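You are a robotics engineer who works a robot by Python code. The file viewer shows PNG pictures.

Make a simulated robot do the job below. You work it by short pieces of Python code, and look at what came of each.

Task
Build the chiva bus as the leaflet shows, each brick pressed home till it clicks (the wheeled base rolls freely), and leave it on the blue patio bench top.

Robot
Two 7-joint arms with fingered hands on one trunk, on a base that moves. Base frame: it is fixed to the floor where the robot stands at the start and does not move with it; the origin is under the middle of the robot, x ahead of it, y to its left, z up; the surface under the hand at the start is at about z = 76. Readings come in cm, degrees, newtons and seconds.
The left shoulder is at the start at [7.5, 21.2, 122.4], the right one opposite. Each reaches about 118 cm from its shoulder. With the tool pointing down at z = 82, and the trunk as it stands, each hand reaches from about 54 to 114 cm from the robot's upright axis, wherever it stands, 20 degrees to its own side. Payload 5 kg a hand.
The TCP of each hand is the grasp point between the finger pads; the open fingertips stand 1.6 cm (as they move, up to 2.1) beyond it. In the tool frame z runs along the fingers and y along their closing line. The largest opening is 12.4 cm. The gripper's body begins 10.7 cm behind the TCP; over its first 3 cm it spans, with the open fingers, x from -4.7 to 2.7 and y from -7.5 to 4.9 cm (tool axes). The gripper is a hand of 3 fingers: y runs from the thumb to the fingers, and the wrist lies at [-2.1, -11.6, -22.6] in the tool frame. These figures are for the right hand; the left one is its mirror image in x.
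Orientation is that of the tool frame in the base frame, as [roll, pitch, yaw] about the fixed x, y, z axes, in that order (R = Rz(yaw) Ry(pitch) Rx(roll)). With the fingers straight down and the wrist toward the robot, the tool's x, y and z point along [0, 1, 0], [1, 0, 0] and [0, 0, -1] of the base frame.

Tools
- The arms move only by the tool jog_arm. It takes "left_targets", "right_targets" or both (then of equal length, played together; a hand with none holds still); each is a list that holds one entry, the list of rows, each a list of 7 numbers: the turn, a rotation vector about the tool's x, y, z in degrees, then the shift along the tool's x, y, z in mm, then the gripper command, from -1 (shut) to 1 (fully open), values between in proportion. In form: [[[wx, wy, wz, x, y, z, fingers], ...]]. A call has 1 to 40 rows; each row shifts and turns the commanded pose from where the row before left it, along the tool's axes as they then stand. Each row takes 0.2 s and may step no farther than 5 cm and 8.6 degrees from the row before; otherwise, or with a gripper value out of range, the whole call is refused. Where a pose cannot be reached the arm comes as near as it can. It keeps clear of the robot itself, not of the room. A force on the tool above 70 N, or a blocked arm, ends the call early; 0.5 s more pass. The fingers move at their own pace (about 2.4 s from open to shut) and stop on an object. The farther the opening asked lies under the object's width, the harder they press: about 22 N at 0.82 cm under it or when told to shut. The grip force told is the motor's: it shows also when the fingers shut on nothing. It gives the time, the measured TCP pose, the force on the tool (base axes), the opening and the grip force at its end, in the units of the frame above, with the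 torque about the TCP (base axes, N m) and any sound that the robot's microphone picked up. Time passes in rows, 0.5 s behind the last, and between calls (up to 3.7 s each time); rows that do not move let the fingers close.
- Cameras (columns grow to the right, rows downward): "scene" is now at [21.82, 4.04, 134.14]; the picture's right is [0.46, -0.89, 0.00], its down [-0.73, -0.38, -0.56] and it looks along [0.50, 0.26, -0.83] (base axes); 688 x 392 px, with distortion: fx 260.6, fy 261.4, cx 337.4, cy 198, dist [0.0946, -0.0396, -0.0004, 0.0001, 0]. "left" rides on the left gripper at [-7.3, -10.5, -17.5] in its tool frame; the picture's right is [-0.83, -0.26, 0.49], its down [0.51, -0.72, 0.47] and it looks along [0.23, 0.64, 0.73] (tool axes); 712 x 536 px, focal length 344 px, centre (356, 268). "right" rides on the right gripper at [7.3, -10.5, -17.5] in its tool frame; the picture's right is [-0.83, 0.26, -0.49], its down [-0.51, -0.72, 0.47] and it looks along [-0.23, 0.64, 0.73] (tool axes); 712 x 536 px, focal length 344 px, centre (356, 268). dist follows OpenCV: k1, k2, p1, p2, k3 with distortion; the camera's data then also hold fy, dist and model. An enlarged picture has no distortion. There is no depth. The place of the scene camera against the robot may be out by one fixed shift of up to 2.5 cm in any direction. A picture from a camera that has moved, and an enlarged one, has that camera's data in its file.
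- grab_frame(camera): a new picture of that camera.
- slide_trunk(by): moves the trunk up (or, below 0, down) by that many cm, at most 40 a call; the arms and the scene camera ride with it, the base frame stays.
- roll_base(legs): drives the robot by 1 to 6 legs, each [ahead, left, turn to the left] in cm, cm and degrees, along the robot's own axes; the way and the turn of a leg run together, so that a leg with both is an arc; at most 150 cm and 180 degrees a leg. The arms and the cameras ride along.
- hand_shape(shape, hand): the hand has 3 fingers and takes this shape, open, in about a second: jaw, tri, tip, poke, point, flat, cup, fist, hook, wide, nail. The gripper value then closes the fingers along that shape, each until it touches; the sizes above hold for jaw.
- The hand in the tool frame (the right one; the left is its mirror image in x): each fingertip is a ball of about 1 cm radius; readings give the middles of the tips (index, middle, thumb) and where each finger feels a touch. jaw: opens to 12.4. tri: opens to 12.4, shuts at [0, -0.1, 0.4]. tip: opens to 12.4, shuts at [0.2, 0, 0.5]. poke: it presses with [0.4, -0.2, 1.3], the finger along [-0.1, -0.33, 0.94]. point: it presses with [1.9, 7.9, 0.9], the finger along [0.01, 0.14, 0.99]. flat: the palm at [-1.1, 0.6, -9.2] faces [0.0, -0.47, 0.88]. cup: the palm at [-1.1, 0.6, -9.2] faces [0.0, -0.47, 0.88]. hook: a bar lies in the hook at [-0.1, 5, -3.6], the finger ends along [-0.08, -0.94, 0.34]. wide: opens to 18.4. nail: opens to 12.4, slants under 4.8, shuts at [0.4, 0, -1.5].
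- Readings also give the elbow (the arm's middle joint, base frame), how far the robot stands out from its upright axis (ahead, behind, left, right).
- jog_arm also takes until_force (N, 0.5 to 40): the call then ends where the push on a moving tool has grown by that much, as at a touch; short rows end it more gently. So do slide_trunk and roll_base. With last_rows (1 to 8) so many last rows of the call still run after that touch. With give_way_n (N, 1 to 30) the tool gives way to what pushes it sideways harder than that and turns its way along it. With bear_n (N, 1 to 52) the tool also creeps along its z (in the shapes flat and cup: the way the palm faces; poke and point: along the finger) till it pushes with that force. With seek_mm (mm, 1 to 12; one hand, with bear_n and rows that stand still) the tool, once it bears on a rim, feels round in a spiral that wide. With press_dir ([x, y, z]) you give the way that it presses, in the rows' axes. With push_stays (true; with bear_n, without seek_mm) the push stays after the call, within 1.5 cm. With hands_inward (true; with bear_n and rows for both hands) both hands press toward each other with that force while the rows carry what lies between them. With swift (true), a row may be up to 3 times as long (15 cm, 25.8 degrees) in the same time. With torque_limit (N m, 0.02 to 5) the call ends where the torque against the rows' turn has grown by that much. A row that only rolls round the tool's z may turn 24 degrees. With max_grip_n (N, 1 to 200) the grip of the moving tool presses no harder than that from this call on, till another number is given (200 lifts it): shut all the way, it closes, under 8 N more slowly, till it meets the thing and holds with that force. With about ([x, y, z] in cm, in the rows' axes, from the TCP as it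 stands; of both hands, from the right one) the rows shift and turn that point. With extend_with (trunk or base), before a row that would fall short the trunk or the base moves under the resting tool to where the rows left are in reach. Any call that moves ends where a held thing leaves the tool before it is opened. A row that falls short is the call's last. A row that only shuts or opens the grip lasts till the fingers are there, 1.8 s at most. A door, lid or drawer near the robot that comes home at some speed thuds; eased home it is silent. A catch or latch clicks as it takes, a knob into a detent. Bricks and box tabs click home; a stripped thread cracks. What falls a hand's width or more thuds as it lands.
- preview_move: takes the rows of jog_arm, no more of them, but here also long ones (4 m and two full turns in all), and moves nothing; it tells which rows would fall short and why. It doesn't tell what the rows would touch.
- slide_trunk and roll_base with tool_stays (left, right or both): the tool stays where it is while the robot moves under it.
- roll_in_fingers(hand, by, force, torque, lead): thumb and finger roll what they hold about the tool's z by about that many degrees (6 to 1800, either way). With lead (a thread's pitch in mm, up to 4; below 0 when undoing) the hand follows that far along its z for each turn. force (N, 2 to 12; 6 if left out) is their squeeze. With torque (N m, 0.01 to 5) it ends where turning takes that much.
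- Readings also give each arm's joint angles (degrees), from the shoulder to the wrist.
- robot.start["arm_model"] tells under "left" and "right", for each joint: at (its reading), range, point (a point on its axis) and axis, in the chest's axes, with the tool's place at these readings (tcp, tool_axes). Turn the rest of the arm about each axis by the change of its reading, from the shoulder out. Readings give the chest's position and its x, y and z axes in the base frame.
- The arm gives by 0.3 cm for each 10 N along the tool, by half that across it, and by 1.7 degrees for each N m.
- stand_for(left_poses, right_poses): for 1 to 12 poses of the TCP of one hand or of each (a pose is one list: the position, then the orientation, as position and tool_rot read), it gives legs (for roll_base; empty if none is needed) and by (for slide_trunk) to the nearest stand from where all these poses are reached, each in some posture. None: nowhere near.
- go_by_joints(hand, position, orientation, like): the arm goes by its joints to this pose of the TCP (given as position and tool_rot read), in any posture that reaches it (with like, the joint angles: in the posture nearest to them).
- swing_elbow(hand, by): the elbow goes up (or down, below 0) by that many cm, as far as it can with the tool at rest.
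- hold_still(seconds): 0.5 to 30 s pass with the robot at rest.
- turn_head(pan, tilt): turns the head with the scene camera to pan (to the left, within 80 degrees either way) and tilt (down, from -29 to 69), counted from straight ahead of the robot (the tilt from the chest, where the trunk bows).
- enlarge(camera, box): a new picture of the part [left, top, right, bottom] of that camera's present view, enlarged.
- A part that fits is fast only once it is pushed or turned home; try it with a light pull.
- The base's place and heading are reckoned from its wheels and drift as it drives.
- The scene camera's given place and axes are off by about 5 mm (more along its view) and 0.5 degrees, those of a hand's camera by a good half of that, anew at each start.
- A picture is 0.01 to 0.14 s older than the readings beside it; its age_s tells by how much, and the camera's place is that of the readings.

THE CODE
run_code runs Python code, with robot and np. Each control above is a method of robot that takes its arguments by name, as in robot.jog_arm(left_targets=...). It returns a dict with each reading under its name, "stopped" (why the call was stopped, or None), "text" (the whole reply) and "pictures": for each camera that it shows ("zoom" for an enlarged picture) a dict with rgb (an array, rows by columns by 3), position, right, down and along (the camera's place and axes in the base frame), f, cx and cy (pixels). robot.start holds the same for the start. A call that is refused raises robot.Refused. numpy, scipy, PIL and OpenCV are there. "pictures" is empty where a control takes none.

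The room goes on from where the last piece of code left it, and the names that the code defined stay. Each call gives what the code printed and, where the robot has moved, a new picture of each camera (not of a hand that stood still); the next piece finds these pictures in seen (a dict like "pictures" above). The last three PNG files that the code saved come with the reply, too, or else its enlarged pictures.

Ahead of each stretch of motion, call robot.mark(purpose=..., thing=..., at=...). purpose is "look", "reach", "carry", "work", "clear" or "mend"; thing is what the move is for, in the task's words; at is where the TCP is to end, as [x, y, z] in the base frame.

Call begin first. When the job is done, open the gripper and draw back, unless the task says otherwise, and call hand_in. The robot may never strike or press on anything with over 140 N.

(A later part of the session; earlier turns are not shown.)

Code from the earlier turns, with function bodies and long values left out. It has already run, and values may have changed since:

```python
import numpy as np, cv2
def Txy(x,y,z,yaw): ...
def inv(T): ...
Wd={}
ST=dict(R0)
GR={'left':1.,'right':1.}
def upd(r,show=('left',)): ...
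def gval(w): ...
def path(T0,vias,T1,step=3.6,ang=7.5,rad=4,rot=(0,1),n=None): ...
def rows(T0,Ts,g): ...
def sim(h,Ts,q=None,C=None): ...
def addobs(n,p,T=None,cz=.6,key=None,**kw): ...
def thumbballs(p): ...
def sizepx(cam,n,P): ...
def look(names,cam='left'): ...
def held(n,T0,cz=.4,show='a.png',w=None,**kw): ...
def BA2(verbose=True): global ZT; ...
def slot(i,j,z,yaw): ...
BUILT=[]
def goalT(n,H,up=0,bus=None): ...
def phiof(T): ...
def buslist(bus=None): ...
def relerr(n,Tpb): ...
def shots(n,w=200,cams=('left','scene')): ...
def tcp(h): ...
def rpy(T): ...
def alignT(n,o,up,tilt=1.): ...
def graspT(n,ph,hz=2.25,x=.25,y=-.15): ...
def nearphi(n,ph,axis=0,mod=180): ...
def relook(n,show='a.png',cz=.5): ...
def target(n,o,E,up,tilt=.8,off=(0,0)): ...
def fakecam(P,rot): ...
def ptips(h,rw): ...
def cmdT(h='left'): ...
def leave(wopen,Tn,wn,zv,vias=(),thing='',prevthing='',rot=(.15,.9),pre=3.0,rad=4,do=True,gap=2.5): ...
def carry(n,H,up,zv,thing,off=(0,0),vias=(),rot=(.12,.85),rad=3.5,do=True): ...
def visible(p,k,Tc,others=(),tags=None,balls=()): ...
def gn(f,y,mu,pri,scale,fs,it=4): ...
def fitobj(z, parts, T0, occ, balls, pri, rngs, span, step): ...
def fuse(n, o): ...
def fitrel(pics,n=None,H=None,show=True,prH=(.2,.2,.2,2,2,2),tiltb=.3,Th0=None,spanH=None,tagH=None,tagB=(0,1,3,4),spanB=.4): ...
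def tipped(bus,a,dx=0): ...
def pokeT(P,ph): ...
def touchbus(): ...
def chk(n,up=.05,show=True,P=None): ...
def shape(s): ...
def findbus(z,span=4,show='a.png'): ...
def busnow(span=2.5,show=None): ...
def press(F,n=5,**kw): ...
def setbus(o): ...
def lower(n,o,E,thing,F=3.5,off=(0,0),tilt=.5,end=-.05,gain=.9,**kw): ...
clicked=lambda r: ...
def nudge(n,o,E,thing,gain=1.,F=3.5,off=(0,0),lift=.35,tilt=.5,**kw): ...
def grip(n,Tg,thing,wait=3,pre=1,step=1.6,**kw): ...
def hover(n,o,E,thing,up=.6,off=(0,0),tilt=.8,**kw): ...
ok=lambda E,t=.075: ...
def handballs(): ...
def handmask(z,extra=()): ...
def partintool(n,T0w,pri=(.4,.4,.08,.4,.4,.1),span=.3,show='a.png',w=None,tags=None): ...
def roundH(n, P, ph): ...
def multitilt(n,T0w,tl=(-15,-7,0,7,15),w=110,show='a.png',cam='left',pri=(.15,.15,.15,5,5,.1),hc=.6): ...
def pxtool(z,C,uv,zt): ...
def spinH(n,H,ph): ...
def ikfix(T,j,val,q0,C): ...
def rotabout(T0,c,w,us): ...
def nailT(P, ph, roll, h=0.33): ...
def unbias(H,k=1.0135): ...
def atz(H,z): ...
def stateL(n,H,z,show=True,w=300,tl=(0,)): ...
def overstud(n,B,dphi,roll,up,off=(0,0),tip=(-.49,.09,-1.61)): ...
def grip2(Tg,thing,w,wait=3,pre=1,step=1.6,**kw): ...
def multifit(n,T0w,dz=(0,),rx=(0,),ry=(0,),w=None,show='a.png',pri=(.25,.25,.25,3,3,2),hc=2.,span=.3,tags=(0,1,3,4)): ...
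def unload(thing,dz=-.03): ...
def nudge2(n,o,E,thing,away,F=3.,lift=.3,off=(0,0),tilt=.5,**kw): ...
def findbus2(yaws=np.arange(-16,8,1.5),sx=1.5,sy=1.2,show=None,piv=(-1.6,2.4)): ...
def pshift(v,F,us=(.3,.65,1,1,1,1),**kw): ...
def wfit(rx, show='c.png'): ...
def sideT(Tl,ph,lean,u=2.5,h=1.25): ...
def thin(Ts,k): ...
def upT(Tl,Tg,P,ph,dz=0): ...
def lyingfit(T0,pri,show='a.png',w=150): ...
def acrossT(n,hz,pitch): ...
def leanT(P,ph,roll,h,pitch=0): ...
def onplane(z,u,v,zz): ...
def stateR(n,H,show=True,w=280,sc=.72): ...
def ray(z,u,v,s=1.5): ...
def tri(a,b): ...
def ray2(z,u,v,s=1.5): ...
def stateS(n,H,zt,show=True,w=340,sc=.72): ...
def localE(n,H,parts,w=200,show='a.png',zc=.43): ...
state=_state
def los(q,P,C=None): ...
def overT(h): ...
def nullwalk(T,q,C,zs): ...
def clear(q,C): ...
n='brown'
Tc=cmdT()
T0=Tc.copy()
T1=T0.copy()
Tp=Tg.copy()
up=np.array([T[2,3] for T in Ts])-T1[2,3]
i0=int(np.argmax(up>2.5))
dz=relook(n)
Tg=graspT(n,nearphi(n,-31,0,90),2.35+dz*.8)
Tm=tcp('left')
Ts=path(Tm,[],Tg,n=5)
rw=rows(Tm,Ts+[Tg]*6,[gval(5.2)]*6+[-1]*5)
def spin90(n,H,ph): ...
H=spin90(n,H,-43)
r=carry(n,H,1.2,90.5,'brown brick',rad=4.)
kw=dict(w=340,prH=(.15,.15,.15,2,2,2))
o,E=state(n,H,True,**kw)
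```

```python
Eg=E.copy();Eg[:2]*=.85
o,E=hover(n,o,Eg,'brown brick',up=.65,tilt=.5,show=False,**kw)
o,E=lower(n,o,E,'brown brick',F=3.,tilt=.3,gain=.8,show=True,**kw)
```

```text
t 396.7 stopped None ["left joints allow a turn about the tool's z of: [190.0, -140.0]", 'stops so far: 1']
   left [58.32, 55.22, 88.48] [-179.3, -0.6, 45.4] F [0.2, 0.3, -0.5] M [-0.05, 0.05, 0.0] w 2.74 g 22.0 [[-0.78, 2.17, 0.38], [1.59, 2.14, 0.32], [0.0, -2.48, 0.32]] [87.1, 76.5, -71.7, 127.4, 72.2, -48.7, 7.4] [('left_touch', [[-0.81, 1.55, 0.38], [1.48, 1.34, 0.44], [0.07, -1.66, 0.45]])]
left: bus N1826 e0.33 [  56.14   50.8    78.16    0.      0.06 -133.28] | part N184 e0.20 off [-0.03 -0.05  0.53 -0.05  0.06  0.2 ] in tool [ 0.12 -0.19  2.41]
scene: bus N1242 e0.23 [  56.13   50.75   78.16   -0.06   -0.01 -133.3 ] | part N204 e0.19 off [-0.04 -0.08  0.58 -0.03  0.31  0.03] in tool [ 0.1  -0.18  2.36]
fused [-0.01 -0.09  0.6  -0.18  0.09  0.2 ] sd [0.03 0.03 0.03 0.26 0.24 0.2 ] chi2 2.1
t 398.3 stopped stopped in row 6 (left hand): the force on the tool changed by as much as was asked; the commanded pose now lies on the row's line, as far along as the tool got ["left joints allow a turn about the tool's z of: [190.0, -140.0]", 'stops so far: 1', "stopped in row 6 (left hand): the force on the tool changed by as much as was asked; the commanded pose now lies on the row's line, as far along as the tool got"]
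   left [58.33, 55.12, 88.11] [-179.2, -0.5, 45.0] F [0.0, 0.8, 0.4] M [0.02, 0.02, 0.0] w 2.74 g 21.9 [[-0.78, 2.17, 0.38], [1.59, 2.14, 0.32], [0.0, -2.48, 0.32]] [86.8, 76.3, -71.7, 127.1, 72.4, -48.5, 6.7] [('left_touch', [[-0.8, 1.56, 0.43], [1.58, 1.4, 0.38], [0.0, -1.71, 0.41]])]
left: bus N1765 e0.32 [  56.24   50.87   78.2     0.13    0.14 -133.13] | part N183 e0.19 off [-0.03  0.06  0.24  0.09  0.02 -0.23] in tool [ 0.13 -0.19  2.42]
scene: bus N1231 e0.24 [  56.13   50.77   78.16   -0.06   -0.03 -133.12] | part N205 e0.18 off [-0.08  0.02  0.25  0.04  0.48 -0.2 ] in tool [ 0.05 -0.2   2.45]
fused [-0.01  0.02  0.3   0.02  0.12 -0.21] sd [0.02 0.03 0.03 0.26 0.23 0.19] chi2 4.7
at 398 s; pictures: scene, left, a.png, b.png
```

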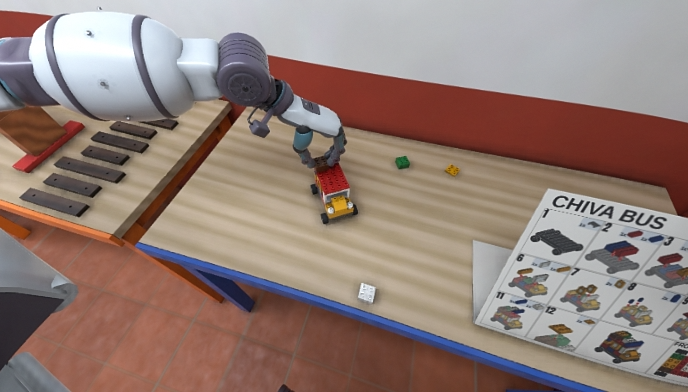

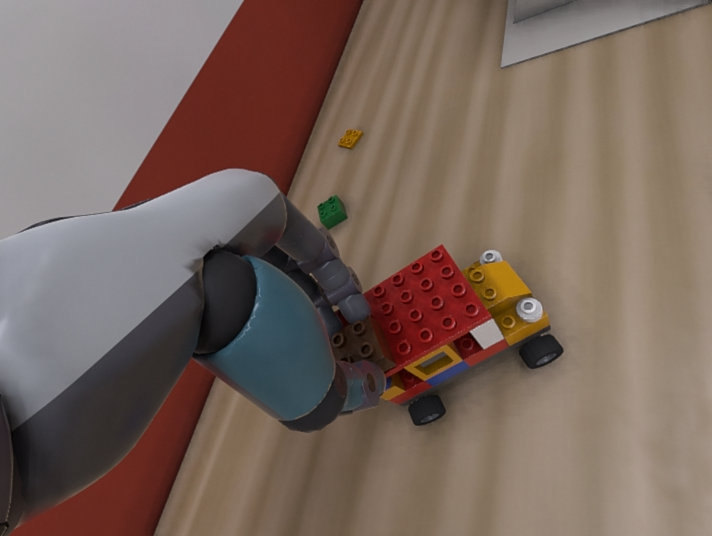

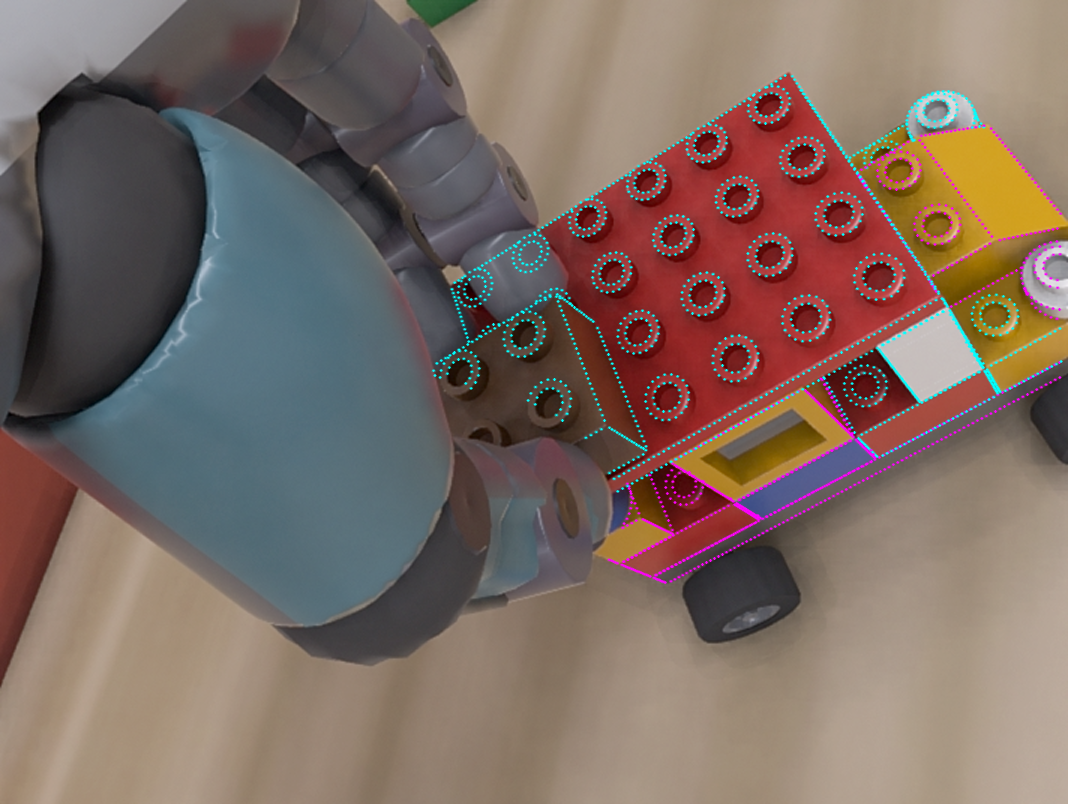

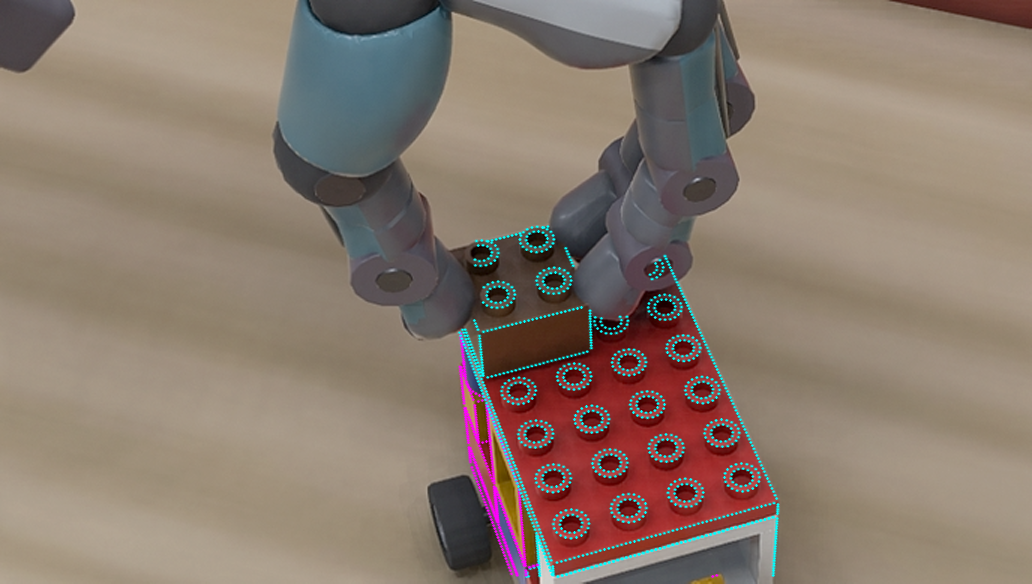

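```python
setbus(o)
robot.mark(purpose='work',thing='brown brick',at=[float(a) for a in tcp('left')[:3,3]-[0,0,.3]])
r=press(15,5);print(clicked(r),r.get('left_mean force'))
o,E=state(n,o[0]['H'],True,**kw)
```

```text
t 399.6 stopped None ["left joints allow a turn about the tool's z of: [190.0, -140.0]", 'heard: click', 'stops so far: 1']
   left [58.41, 55.17, 87.78] [-179.5, -0.6, 44.9] F [-1.1, 2.3, 13.4] M [0.01, 0.03, 0.02] w 2.77 g 22.5 [[-0.78, 2.17, 0.38], [1.59, 2.14, 0.32], [0.0, -2.48, 0.32]] [86.2, 76.2, -71.7, 126.9, 71.8, -47.9, 6.7] [('left_touch', [[-0.78, 1.38, 0.43], [1.52, 1.4, 0.45], [-0.05, -1.82, 0.19]])]
True [-1.03, 1.12, 10.12]
left: bus N1745 e0.32 [  56.28   50.78   78.23    0.1     0.1  -133.08] | part N185 e0.22 off [-0.04  0.08 -0.1   0.19 -0.13 -0.2 ] in tool [ 0.13 -0.2   2.35]
scene: bus N1206 e0.23 [  56.12   50.75   78.15   -0.08   -0.03 -133.11] | part N201 e0.17 off [-0.09  0.03 -0.07  0.17  0.33 -0.28] in tool [ 0.06 -0.33  2.4 ]
fused [-0.01  0.02 -0.01  0.05 -0.07 -0.17] sd [0.02 0.02 0.03 0.26 0.23 0.2 ] chi2 5.3
at 400 s; pictures: scene, left, a.png, b.png
```

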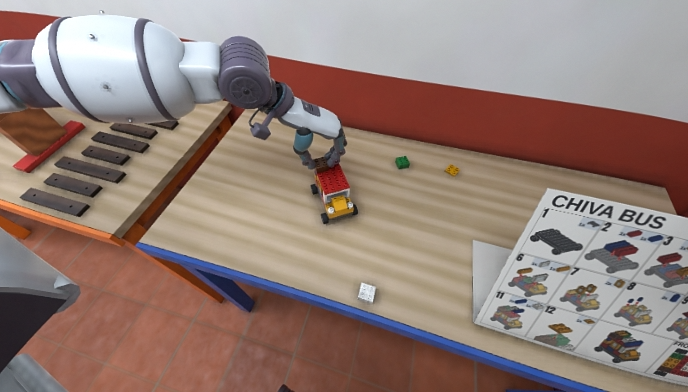

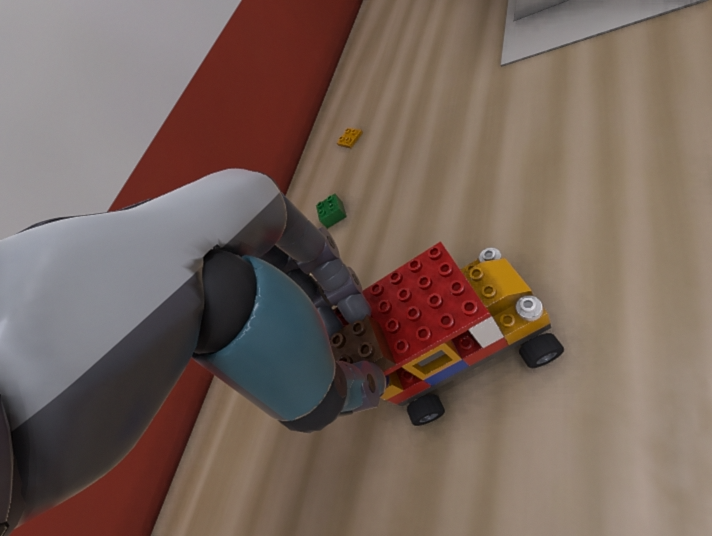

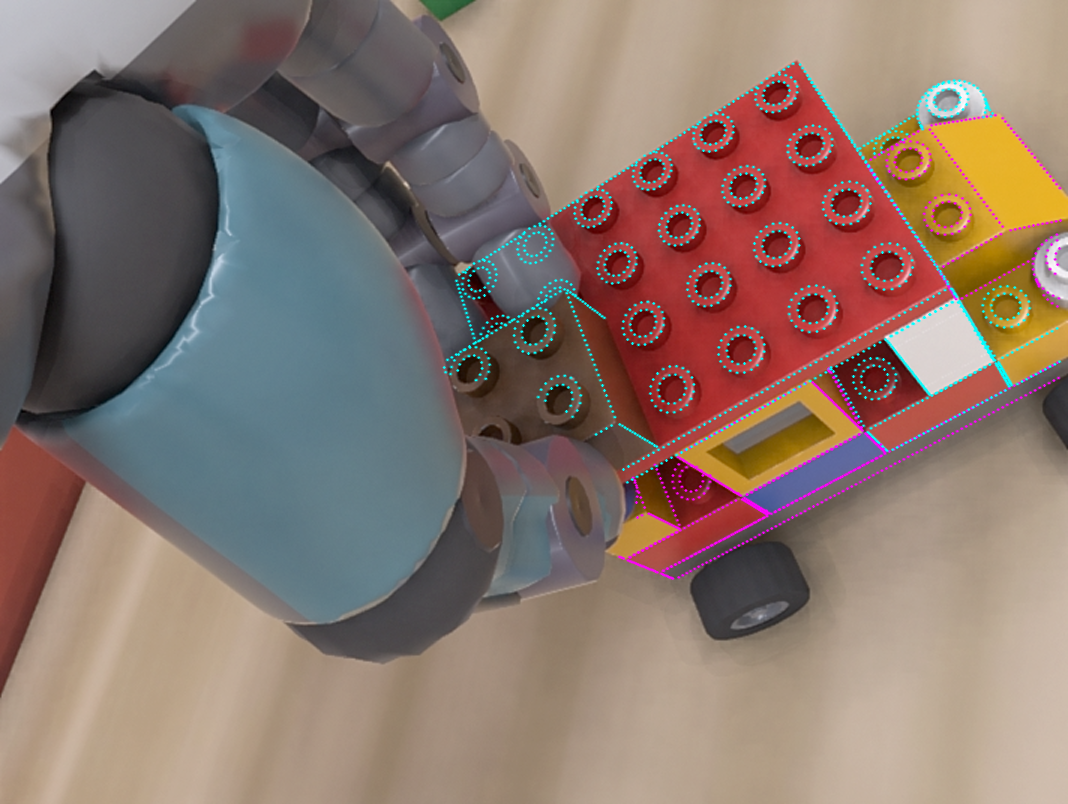

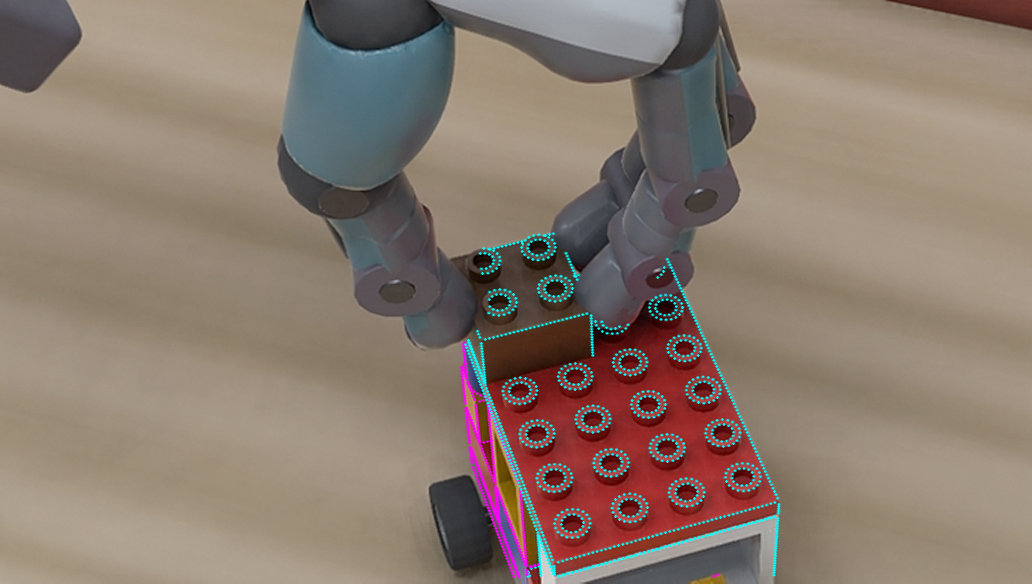

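```python
BUILT.append(n);setbus(o)
n='green2';Tg=graspT(n,nearphi(n,-49,0,90),2.4,x=.25)
r=leave(4.0,Tg,5.2,92.,thing='green brick',prevthing='brown brick',pre=3.)
print(ST['left_elbow'])
r=upd(robot.swing_elbow(hand='left',by=10));print(r['left_elbow'])
dz=relook(n);print(dz,rpy(Wd[n]))
```

```text
cmd-meas [-0.16  0.14 -0.77] [-0.07 -0.15  0.  ] 6
left leaf (25.5, 'cam', 10) wall (7.8, 'palm', 9) err 0.0 q [ 87.  43. -73.  95.  67. -50.   1.] elbow [ 40.51  80.29 104.25]
  release [-0.3, 0.9, 0.1] 4.05 []
t 404.3 stopped None ["left joints allow a turn about the tool's z of: [170.0, -160.0]", 'stops so far: 1']
   left [77.64, 38.87, 81.4] [-180.0, 0.2, 41.4] F [-0.3, 0.2, -0.4] M [-0.02, -0.01, -0.01] w 4.9 g 0.1 [[-0.82, 3.58, 0.47], [1.54, 3.48, 0.55], [-0.05, -3.69, 0.35]] [90.1, 43.5, -73.7, 96.9, 68.5, -51.8, 2.5] []
  elbow [40.84, 80.44, 105.91] err [ 0.24 -0.05  0.25]
[40.84, 80.44, 105.91]
t 405.8 stopped None ['stops so far: 1']
   left [77.63, 38.84, 81.38] [-180.0, 0.1, 41.4] F [0.7, 0.1, 0.2] M [-0.02, 0.02, -0.01] w 4.9 g 0.0 [[-0.82, 3.58, 0.47], [1.54, 3.48, 0.55], [-0.05, -3.69, 0.35]] [108.9, 44.3, -99.8, 97.0, 75.8, -38.1, 8.9] []
[44.12, 81.23, 116.22]
green2 251 0.27 moved [0.12 0.01 0.15] 0.03
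0.14665988169508637 [ 77.85  39.05  75.89   0.     0.   -48.67]
at 406 s; pictures: scene, left, a.png
```

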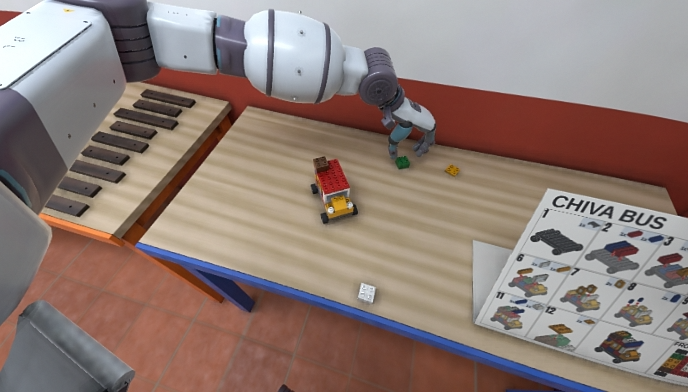

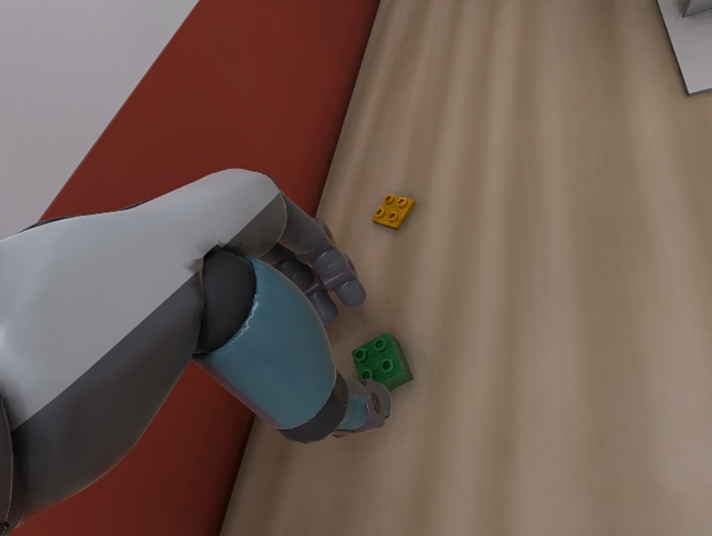

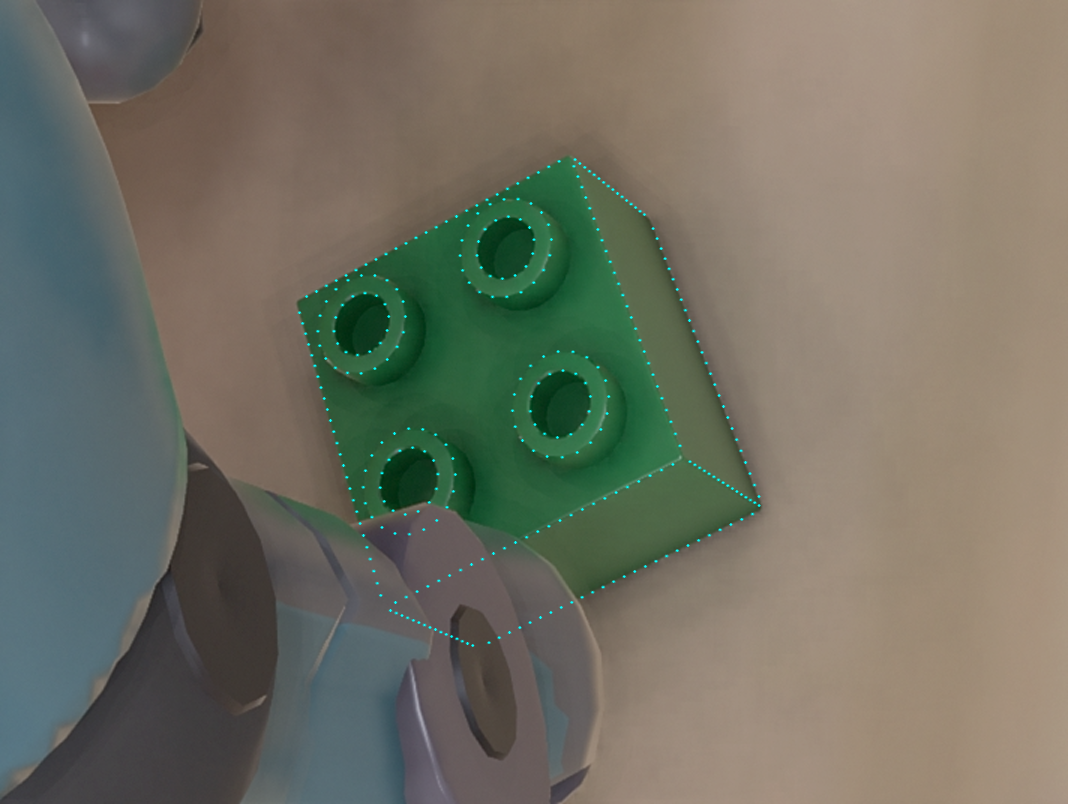

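```python
busnow(span=1.5,show='b.png')
Tg=graspT(n,nearphi(n,-49,0,90),2.35+dz*.8,x=.25)
r=grip(n,Tg,'green brick',wait=4);print(tcp('left')[:3,3]-Tg[:3,3])
H=multifit(n,Wd[n],dz=(0,.3),hc=1.5);print(H[:3,3],rpy(tcp('left')@H))
H=spin90(n,H,-133);Ts=carry(n,H,1.3,91.5,'green brick',off=(0,.25),do=False)
q=sim('left',Ts);print(los(q,Ts[-1][:3,3]))
```

```text
[array([358.46,   0.  ,  -0.1 ,   0.  ]), array([348.49,   0.  ,   0.  ,  -1.2 ])] [array([263.99,  -1.4 ,   0.  ,  -1.2 ])]
scene: bus N2403 e0.24 [  56.2    50.79   78.18   -0.04   -0.01 -133.6 ]
bus [  56.2    50.79   78.13    0.      0.   -133.6 ]
t 408.2 stopped None ["left joints allow a turn about the tool's z of: [170.0, -160.0]", 'stops so far: 1']
   left [77.75, 38.79, 78.11] [-180.0, 0.2, 41.4] F [0.0, 0.1, -0.1] M [0.01, -0.02, -0.02] w 2.62 g 22.0 [[-0.91, 2.21, 0.5], [1.52, 2.22, 0.47], [0.03, -2.38, 0.44]] [106.3, 43.5, -99.8, 95.3, 74.2, -36.4, 8.5] [('left_touch', [[-0.86, 1.48, 0.5], [1.46, 1.49, 0.44], [-0.08, -1.68, 0.33]])]
[-0.06 -0.13 -0.1 ]
0.34 0 0 0 178 0.35 [ 77.73  38.85  75.9    0.32   0.28 -48.28] [ 0.17 -0.14  2.36]
0.34 0.3 0 0 177 0.34 [ 77.73  38.86  75.91   0.31   0.31 -48.26] [ 0.16 -0.14  2.35]
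[ 0.17 -0.14  2.36] [ 77.73  38.85  75.9    0.32   0.28 -48.28]
  cmd-meas [-0.19  0.19 -0.02] [-0.08  0.04  0.23] 6
left leaf (25.7, 'cam', 1) wall (4.9, 'fore', 7) err 0.0 q [101.  56. -80. 101. 117. -88. -91.] elbow [ 36.35  88.11 114.25]
phi -133.78971270514248 18
every row is in reach
left fingertips at the last pose, as now bent (base frame): [[58.5, 52.0, 88.6], [60.2, 50.4, 88.6], [62.3, 54.7, 88.8]]
left leaf (25.7, 'cam', 1) wall (4.9, 'fore', 7) err 0.0 q [101.  56. -80. 101. 117. -88. -91.] elbow [ 36.35  88.11 114.25]
[('hand', (-0.9, 'fore')), ('scene', (5.6, 'palm'))]
at 408 s; pictures: scene, left, a.png
```

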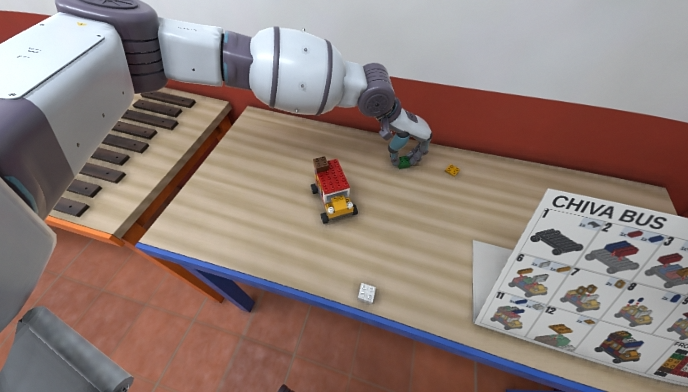

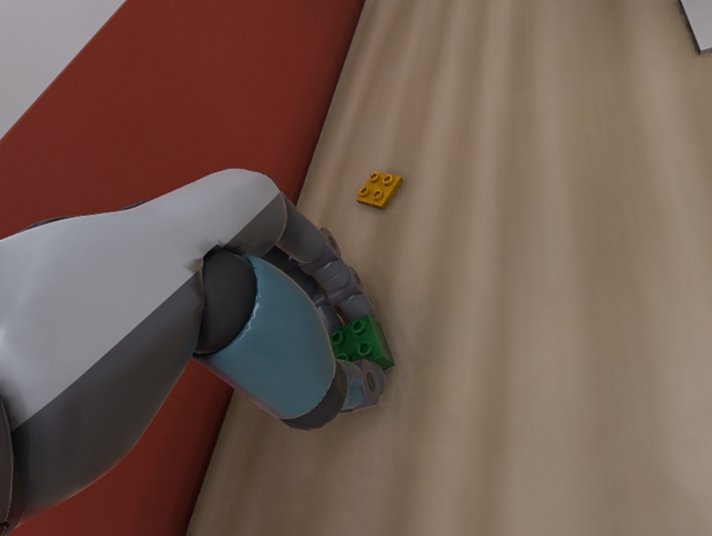

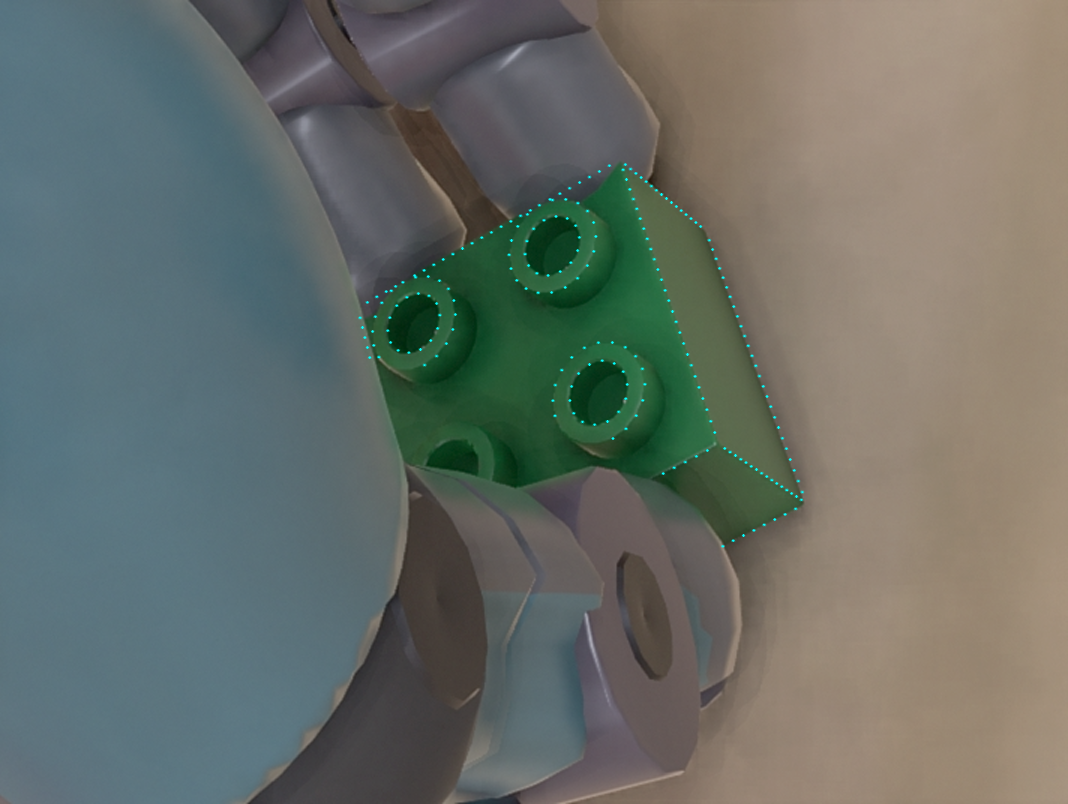

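```python
r=carry(n,H,1.25,90.3,'green brick',off=(0,.42),rot=(.2,.88),rad=4.)
o,E=state(n,H,True,**kw)
```

```text
cmd-meas [-0.19  0.19 -0.02] [-0.08  0.04  0.23] 6
left leaf (25.5, 'cam', 3) wall (5.9, 'fore', 11) err 0.0 q [101.  56. -80. 101. 117. -88. -91.] elbow [ 36.47  88.   114.14]
phi -133.78971270514248 19
t 412.6 stopped None ["left joints allow a turn about the tool's z of: [100.0, -230.0]", 'stops so far: 1']
   left [60.73, 52.95, 89.11] [179.9, 0.6, -43.8] F [-0.5, 1.1, 0.7] M [-0.01, -0.02, -0.01] w 2.6 g 21.8 [[-0.87, 2.03, 0.5], [1.52, 2.22, 0.47], [0.03, -2.38, 0.44]] [107.3, 56.3, -88.7, 101.1, 119.8, -84.6, -92.7] [('left_touch', [[-0.9, 1.49, 0.47], [1.52, 1.49, 0.45], [0.03, -1.62, 0.25]])]
  elbow [36.96, 88.07, 117.14] err [-0.06  0.01  0.02]
left: bus N1595 e0.39 [  56.37   50.88   78.25   -0.07   -0.05 -133.68] | part N179 e0.27 off [ 0.18  0.28  1.15  0.13  0.18 -0.24] in tool [ 0.17 -0.17  2.36]
scene: bus N1361 e0.22 [  56.2    50.8    78.17   -0.1     0.   -133.62] | part N35 e0.15 off [ 0.08  0.23  1.11 -1.47 -2.57 -1.92] in tool [ 0.05 -0.1   2.48]
fused [ 0.13  0.24  1.22 -0.55  0.2  -0.8 ] sd [0.02 0.02 0.02 0.22 0.32 0.19] chi2 49.8
at 413 s; pictures: scene, left, a.png, b.png
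```

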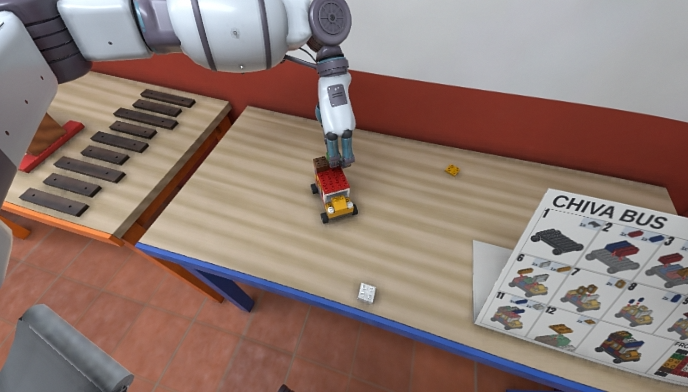

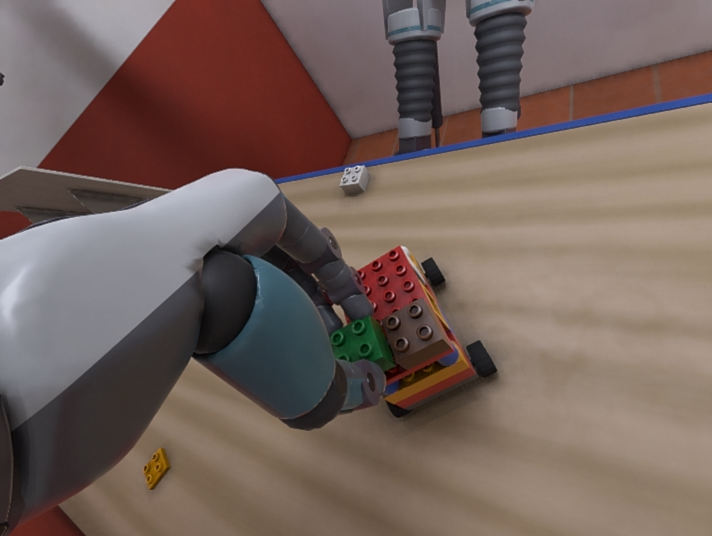

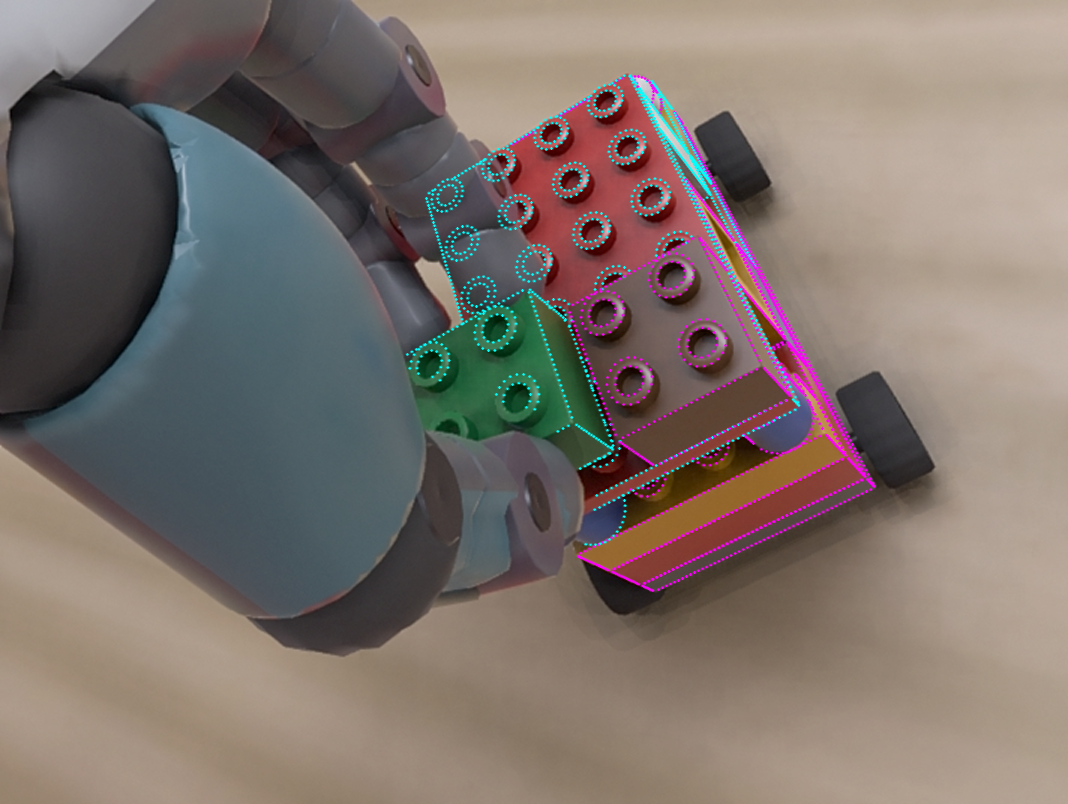

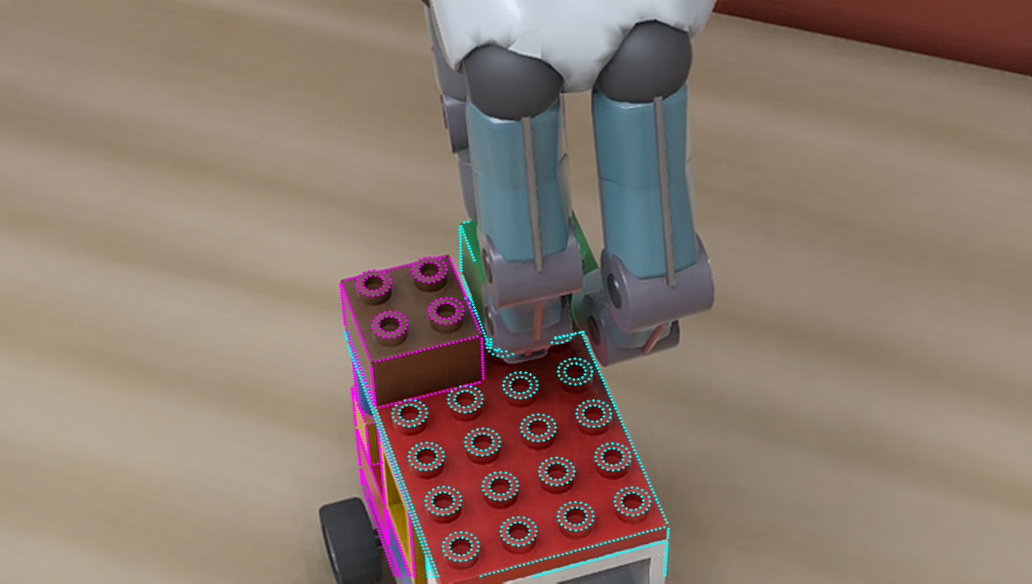

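```python
def stateH(n,H,show=False,w=340,bias=.06,**kw):
    o=fitrel(shots(n,w,cams=('left',)),n,H,tagH=(0,1,3,4),show=show,**kw);d=o[0];E=relerr(n,inv(d['mb']['Tc'])@d['mh']['Tc'])
    r=d['mb']['Tc'][:3,:3].T@d['mh']['Tc'][:3,3];r/=-r[2];E[:3]-=bias*r;d['chi']=0;d['ray']=r;print('E',E,'ray',r[:2]);return o,E
state=stateH
o,E=state(n,o[0]['H'],False,**kw)
Eg=E.copy();Eg[0]*=.85
o,E=hover(n,o,Eg,'green brick',up=.65,off=(0,.1),tilt=.5,show=True,**kw)
```

```text
left: bus N1593 e0.39 [  56.37   50.88   78.25   -0.07   -0.06 -133.68] | part N179 e0.24 off [ 0.18  0.28  1.15  0.14  0.23 -0.25] in tool [ 0.17 -0.17  2.36]
E [ 0.15  0.26  1.21  0.14  0.23 -0.25] ray [0.52 0.38]
t 413.7 stopped None ["left joints allow a turn about the tool's z of: [100.0, -230.0]", 'stops so far: 1']
   left [60.7, 53.08, 88.51] [179.9, 0.6, -43.3] F [-0.3, -0.6, -0.3] M [0.0, -0.01, -0.01] w 2.58 g 21.9 [[-0.87, 2.03, 0.5], [1.52, 2.22, 0.47], [-0.07, -2.44, 0.3]] [106.8, 56.3, -88.7, 100.8, 119.4, -84.1, -92.8] [('left_touch', [[-0.89, 1.47, 0.52], [1.52, 1.4, 0.52], [-0.09, -1.67, 0.33]])]
left: bus N1504 e0.37 [  56.47   50.77   78.13   -0.02    0.1  -133.62] | part N173 e0.24 off [ 0.02  0.2   0.56 -0.17  0.01  1.59] in tool [ 0.13 -0.16  2.36]
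E [-0.01  0.17  0.62 -0.17  0.01  1.59] ray [0.52 0.38]
at 414 s; pictures: scene, left, a.png
```

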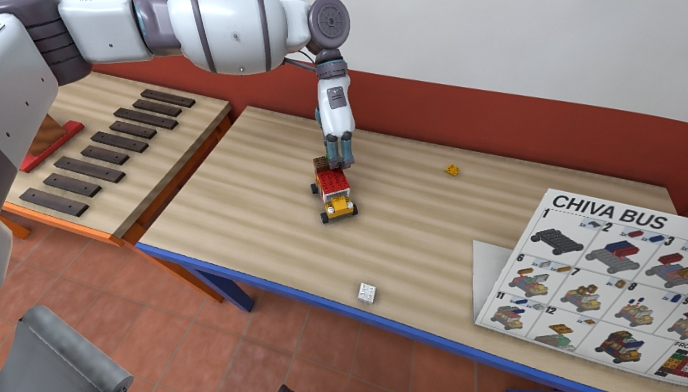

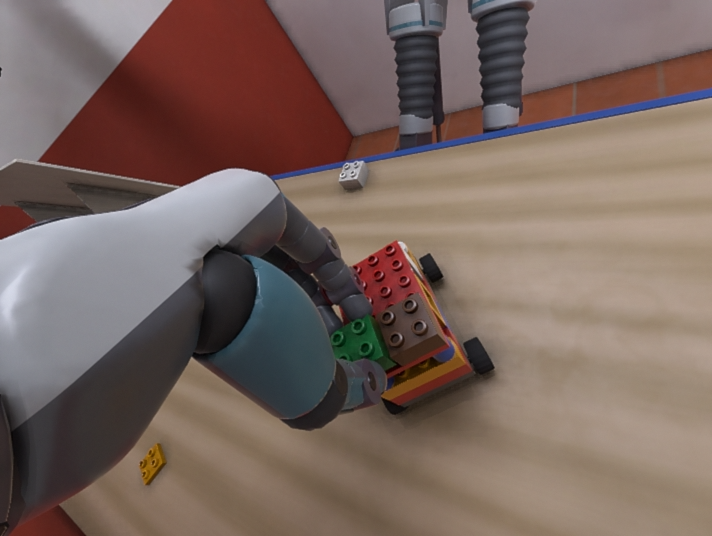

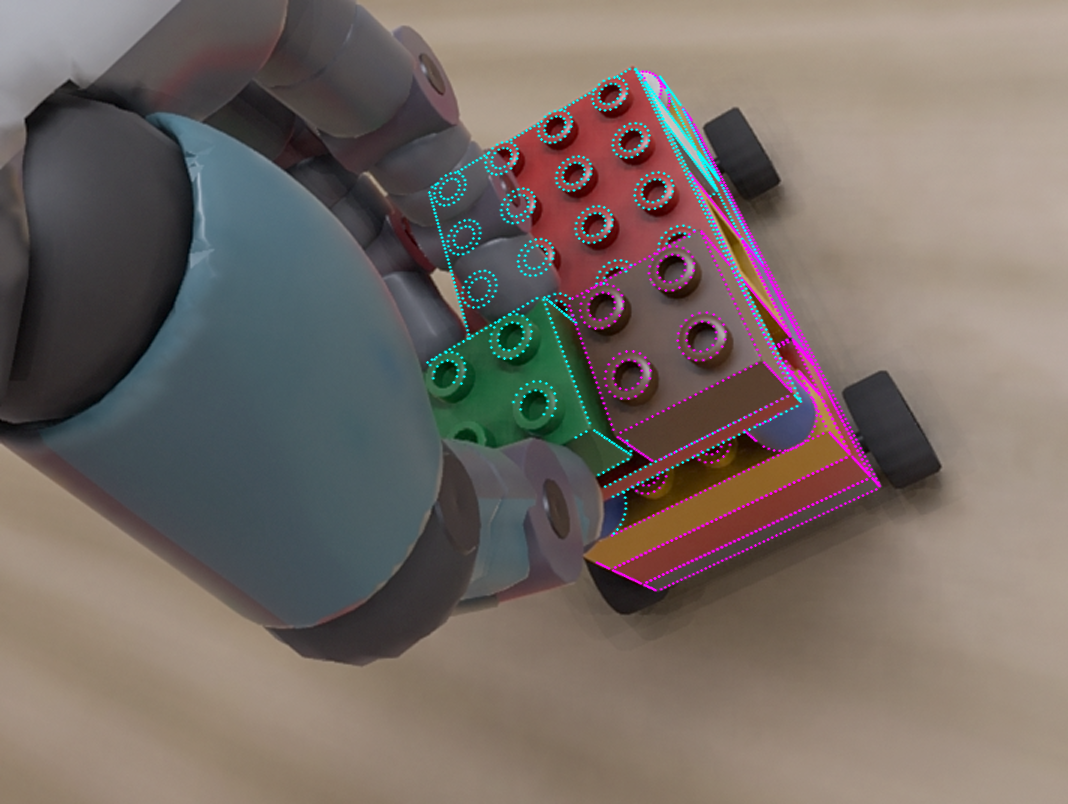

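```python
Eg=E.copy();Eg[5]*=1.25
o,E=lower(n,o,Eg,'green brick',F=3.,tilt=.3,gain=.9,show=True,**kw)
```

```text
t 415.6 stopped stopped in row 6 (left hand): the force on the tool changed by as much as was asked; the commanded pose now lies on the row's line, as far along as the tool got ["left joints allow a turn about the tool's z of: [100.0, -230.0]", 'stops so far: 1', "stopped in row 6 (left hand): the force on the tool changed by as much as was asked; the commanded pose now lies on the row's line, as far along as the tool got"]
   left [60.5, 53.13, 88.14] [179.9, 0.5, -44.5] F [-0.3, 0.2, -0.3] M [-0.03, 0.04, 0.04] w 2.62 g 22.2 [[-0.87, 2.03, 0.5], [1.52, 2.22, 0.47], [-0.07, -2.44, 0.3]] [106.4, 56.2, -88.5, 100.8, 119.1, -84.7, -93.8] [('left_touch', [[-0.96, 1.54, 0.56], [1.56, 1.41, 0.5], [-0.13, -1.7, 0.29]])]
left: bus N1452 e0.38 [  56.36   50.79   78.17    0.04   -0.02 -133.55] | part N149 e0.24 off [0.06 0.04 0.21 0.01 0.   0.13] in tool [ 0.15 -0.15  2.37]
E [0.03 0.02 0.27 0.01 0.   0.13] ray [0.53 0.37]
at 416 s; pictures: scene, left, a.png
```

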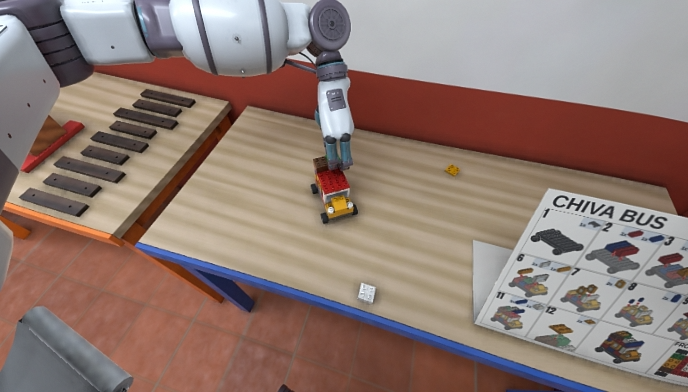

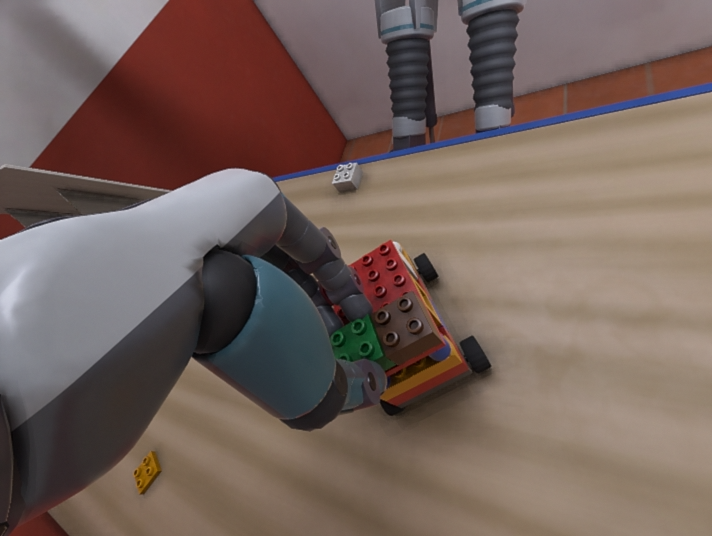

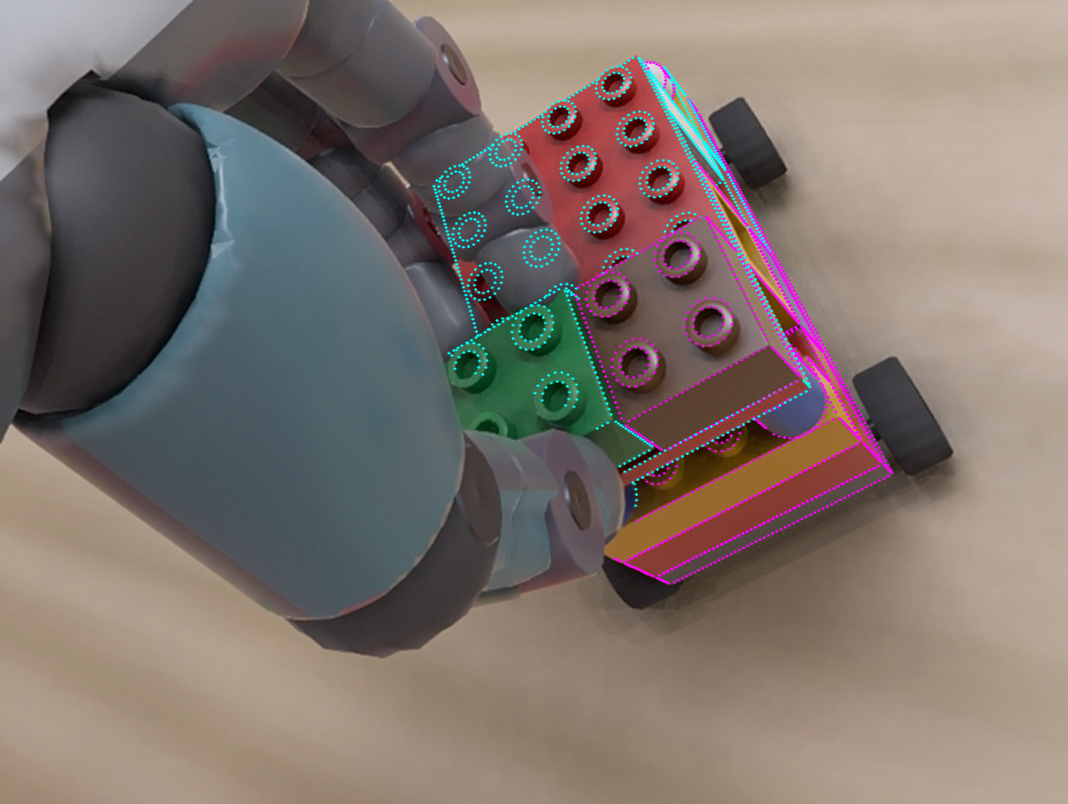

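```python
setbus(o)
robot.mark(purpose='work',thing='green brick',at=[float(a) for a in tcp('left')[:3,3]-[0,0,.3]])
r=press(15,5);print(clicked(r),r.get('left_mean force'))
o,E=state(n,o[0]['H'],True,**kw)
```

```text
t 417.0 stopped None ["left joints allow a turn about the tool's z of: [100.0, -230.0]", 'heard: click', 'stops so far: 1']
   left [60.55, 52.99, 87.7] [179.9, 0.4, -44.5] F [-1.5, 1.0, 13.6] M [-0.02, -0.05, -0.02] w 2.68 g 22.0 [[-0.87, 2.03, 0.5], [1.49, 2.1, 0.43], [-0.08, -2.51, 0.28]] [105.8, 56.1, -88.3, 100.5, 118.9, -84.5, -94.1] [('left_touch', [[-0.92, 1.46, 0.5], [1.49, 1.35, 0.42], [-0.08, -1.66, 0.32]])]
True [-0.9, 0.89, 9.73]
left: bus N1431 e0.37 [  56.44   50.69   78.27    0.07   -0.03 -133.67] | part N168 e0.18 off [ 0.1   0.08 -0.15  0.61 -0.63 -0.11] in tool [ 0.21 -0.13  2.33]
E [ 0.07  0.06 -0.09  0.61 -0.63 -0.11] ray [0.53 0.37]
at 417 s; pictures: scene, left, a.png
```

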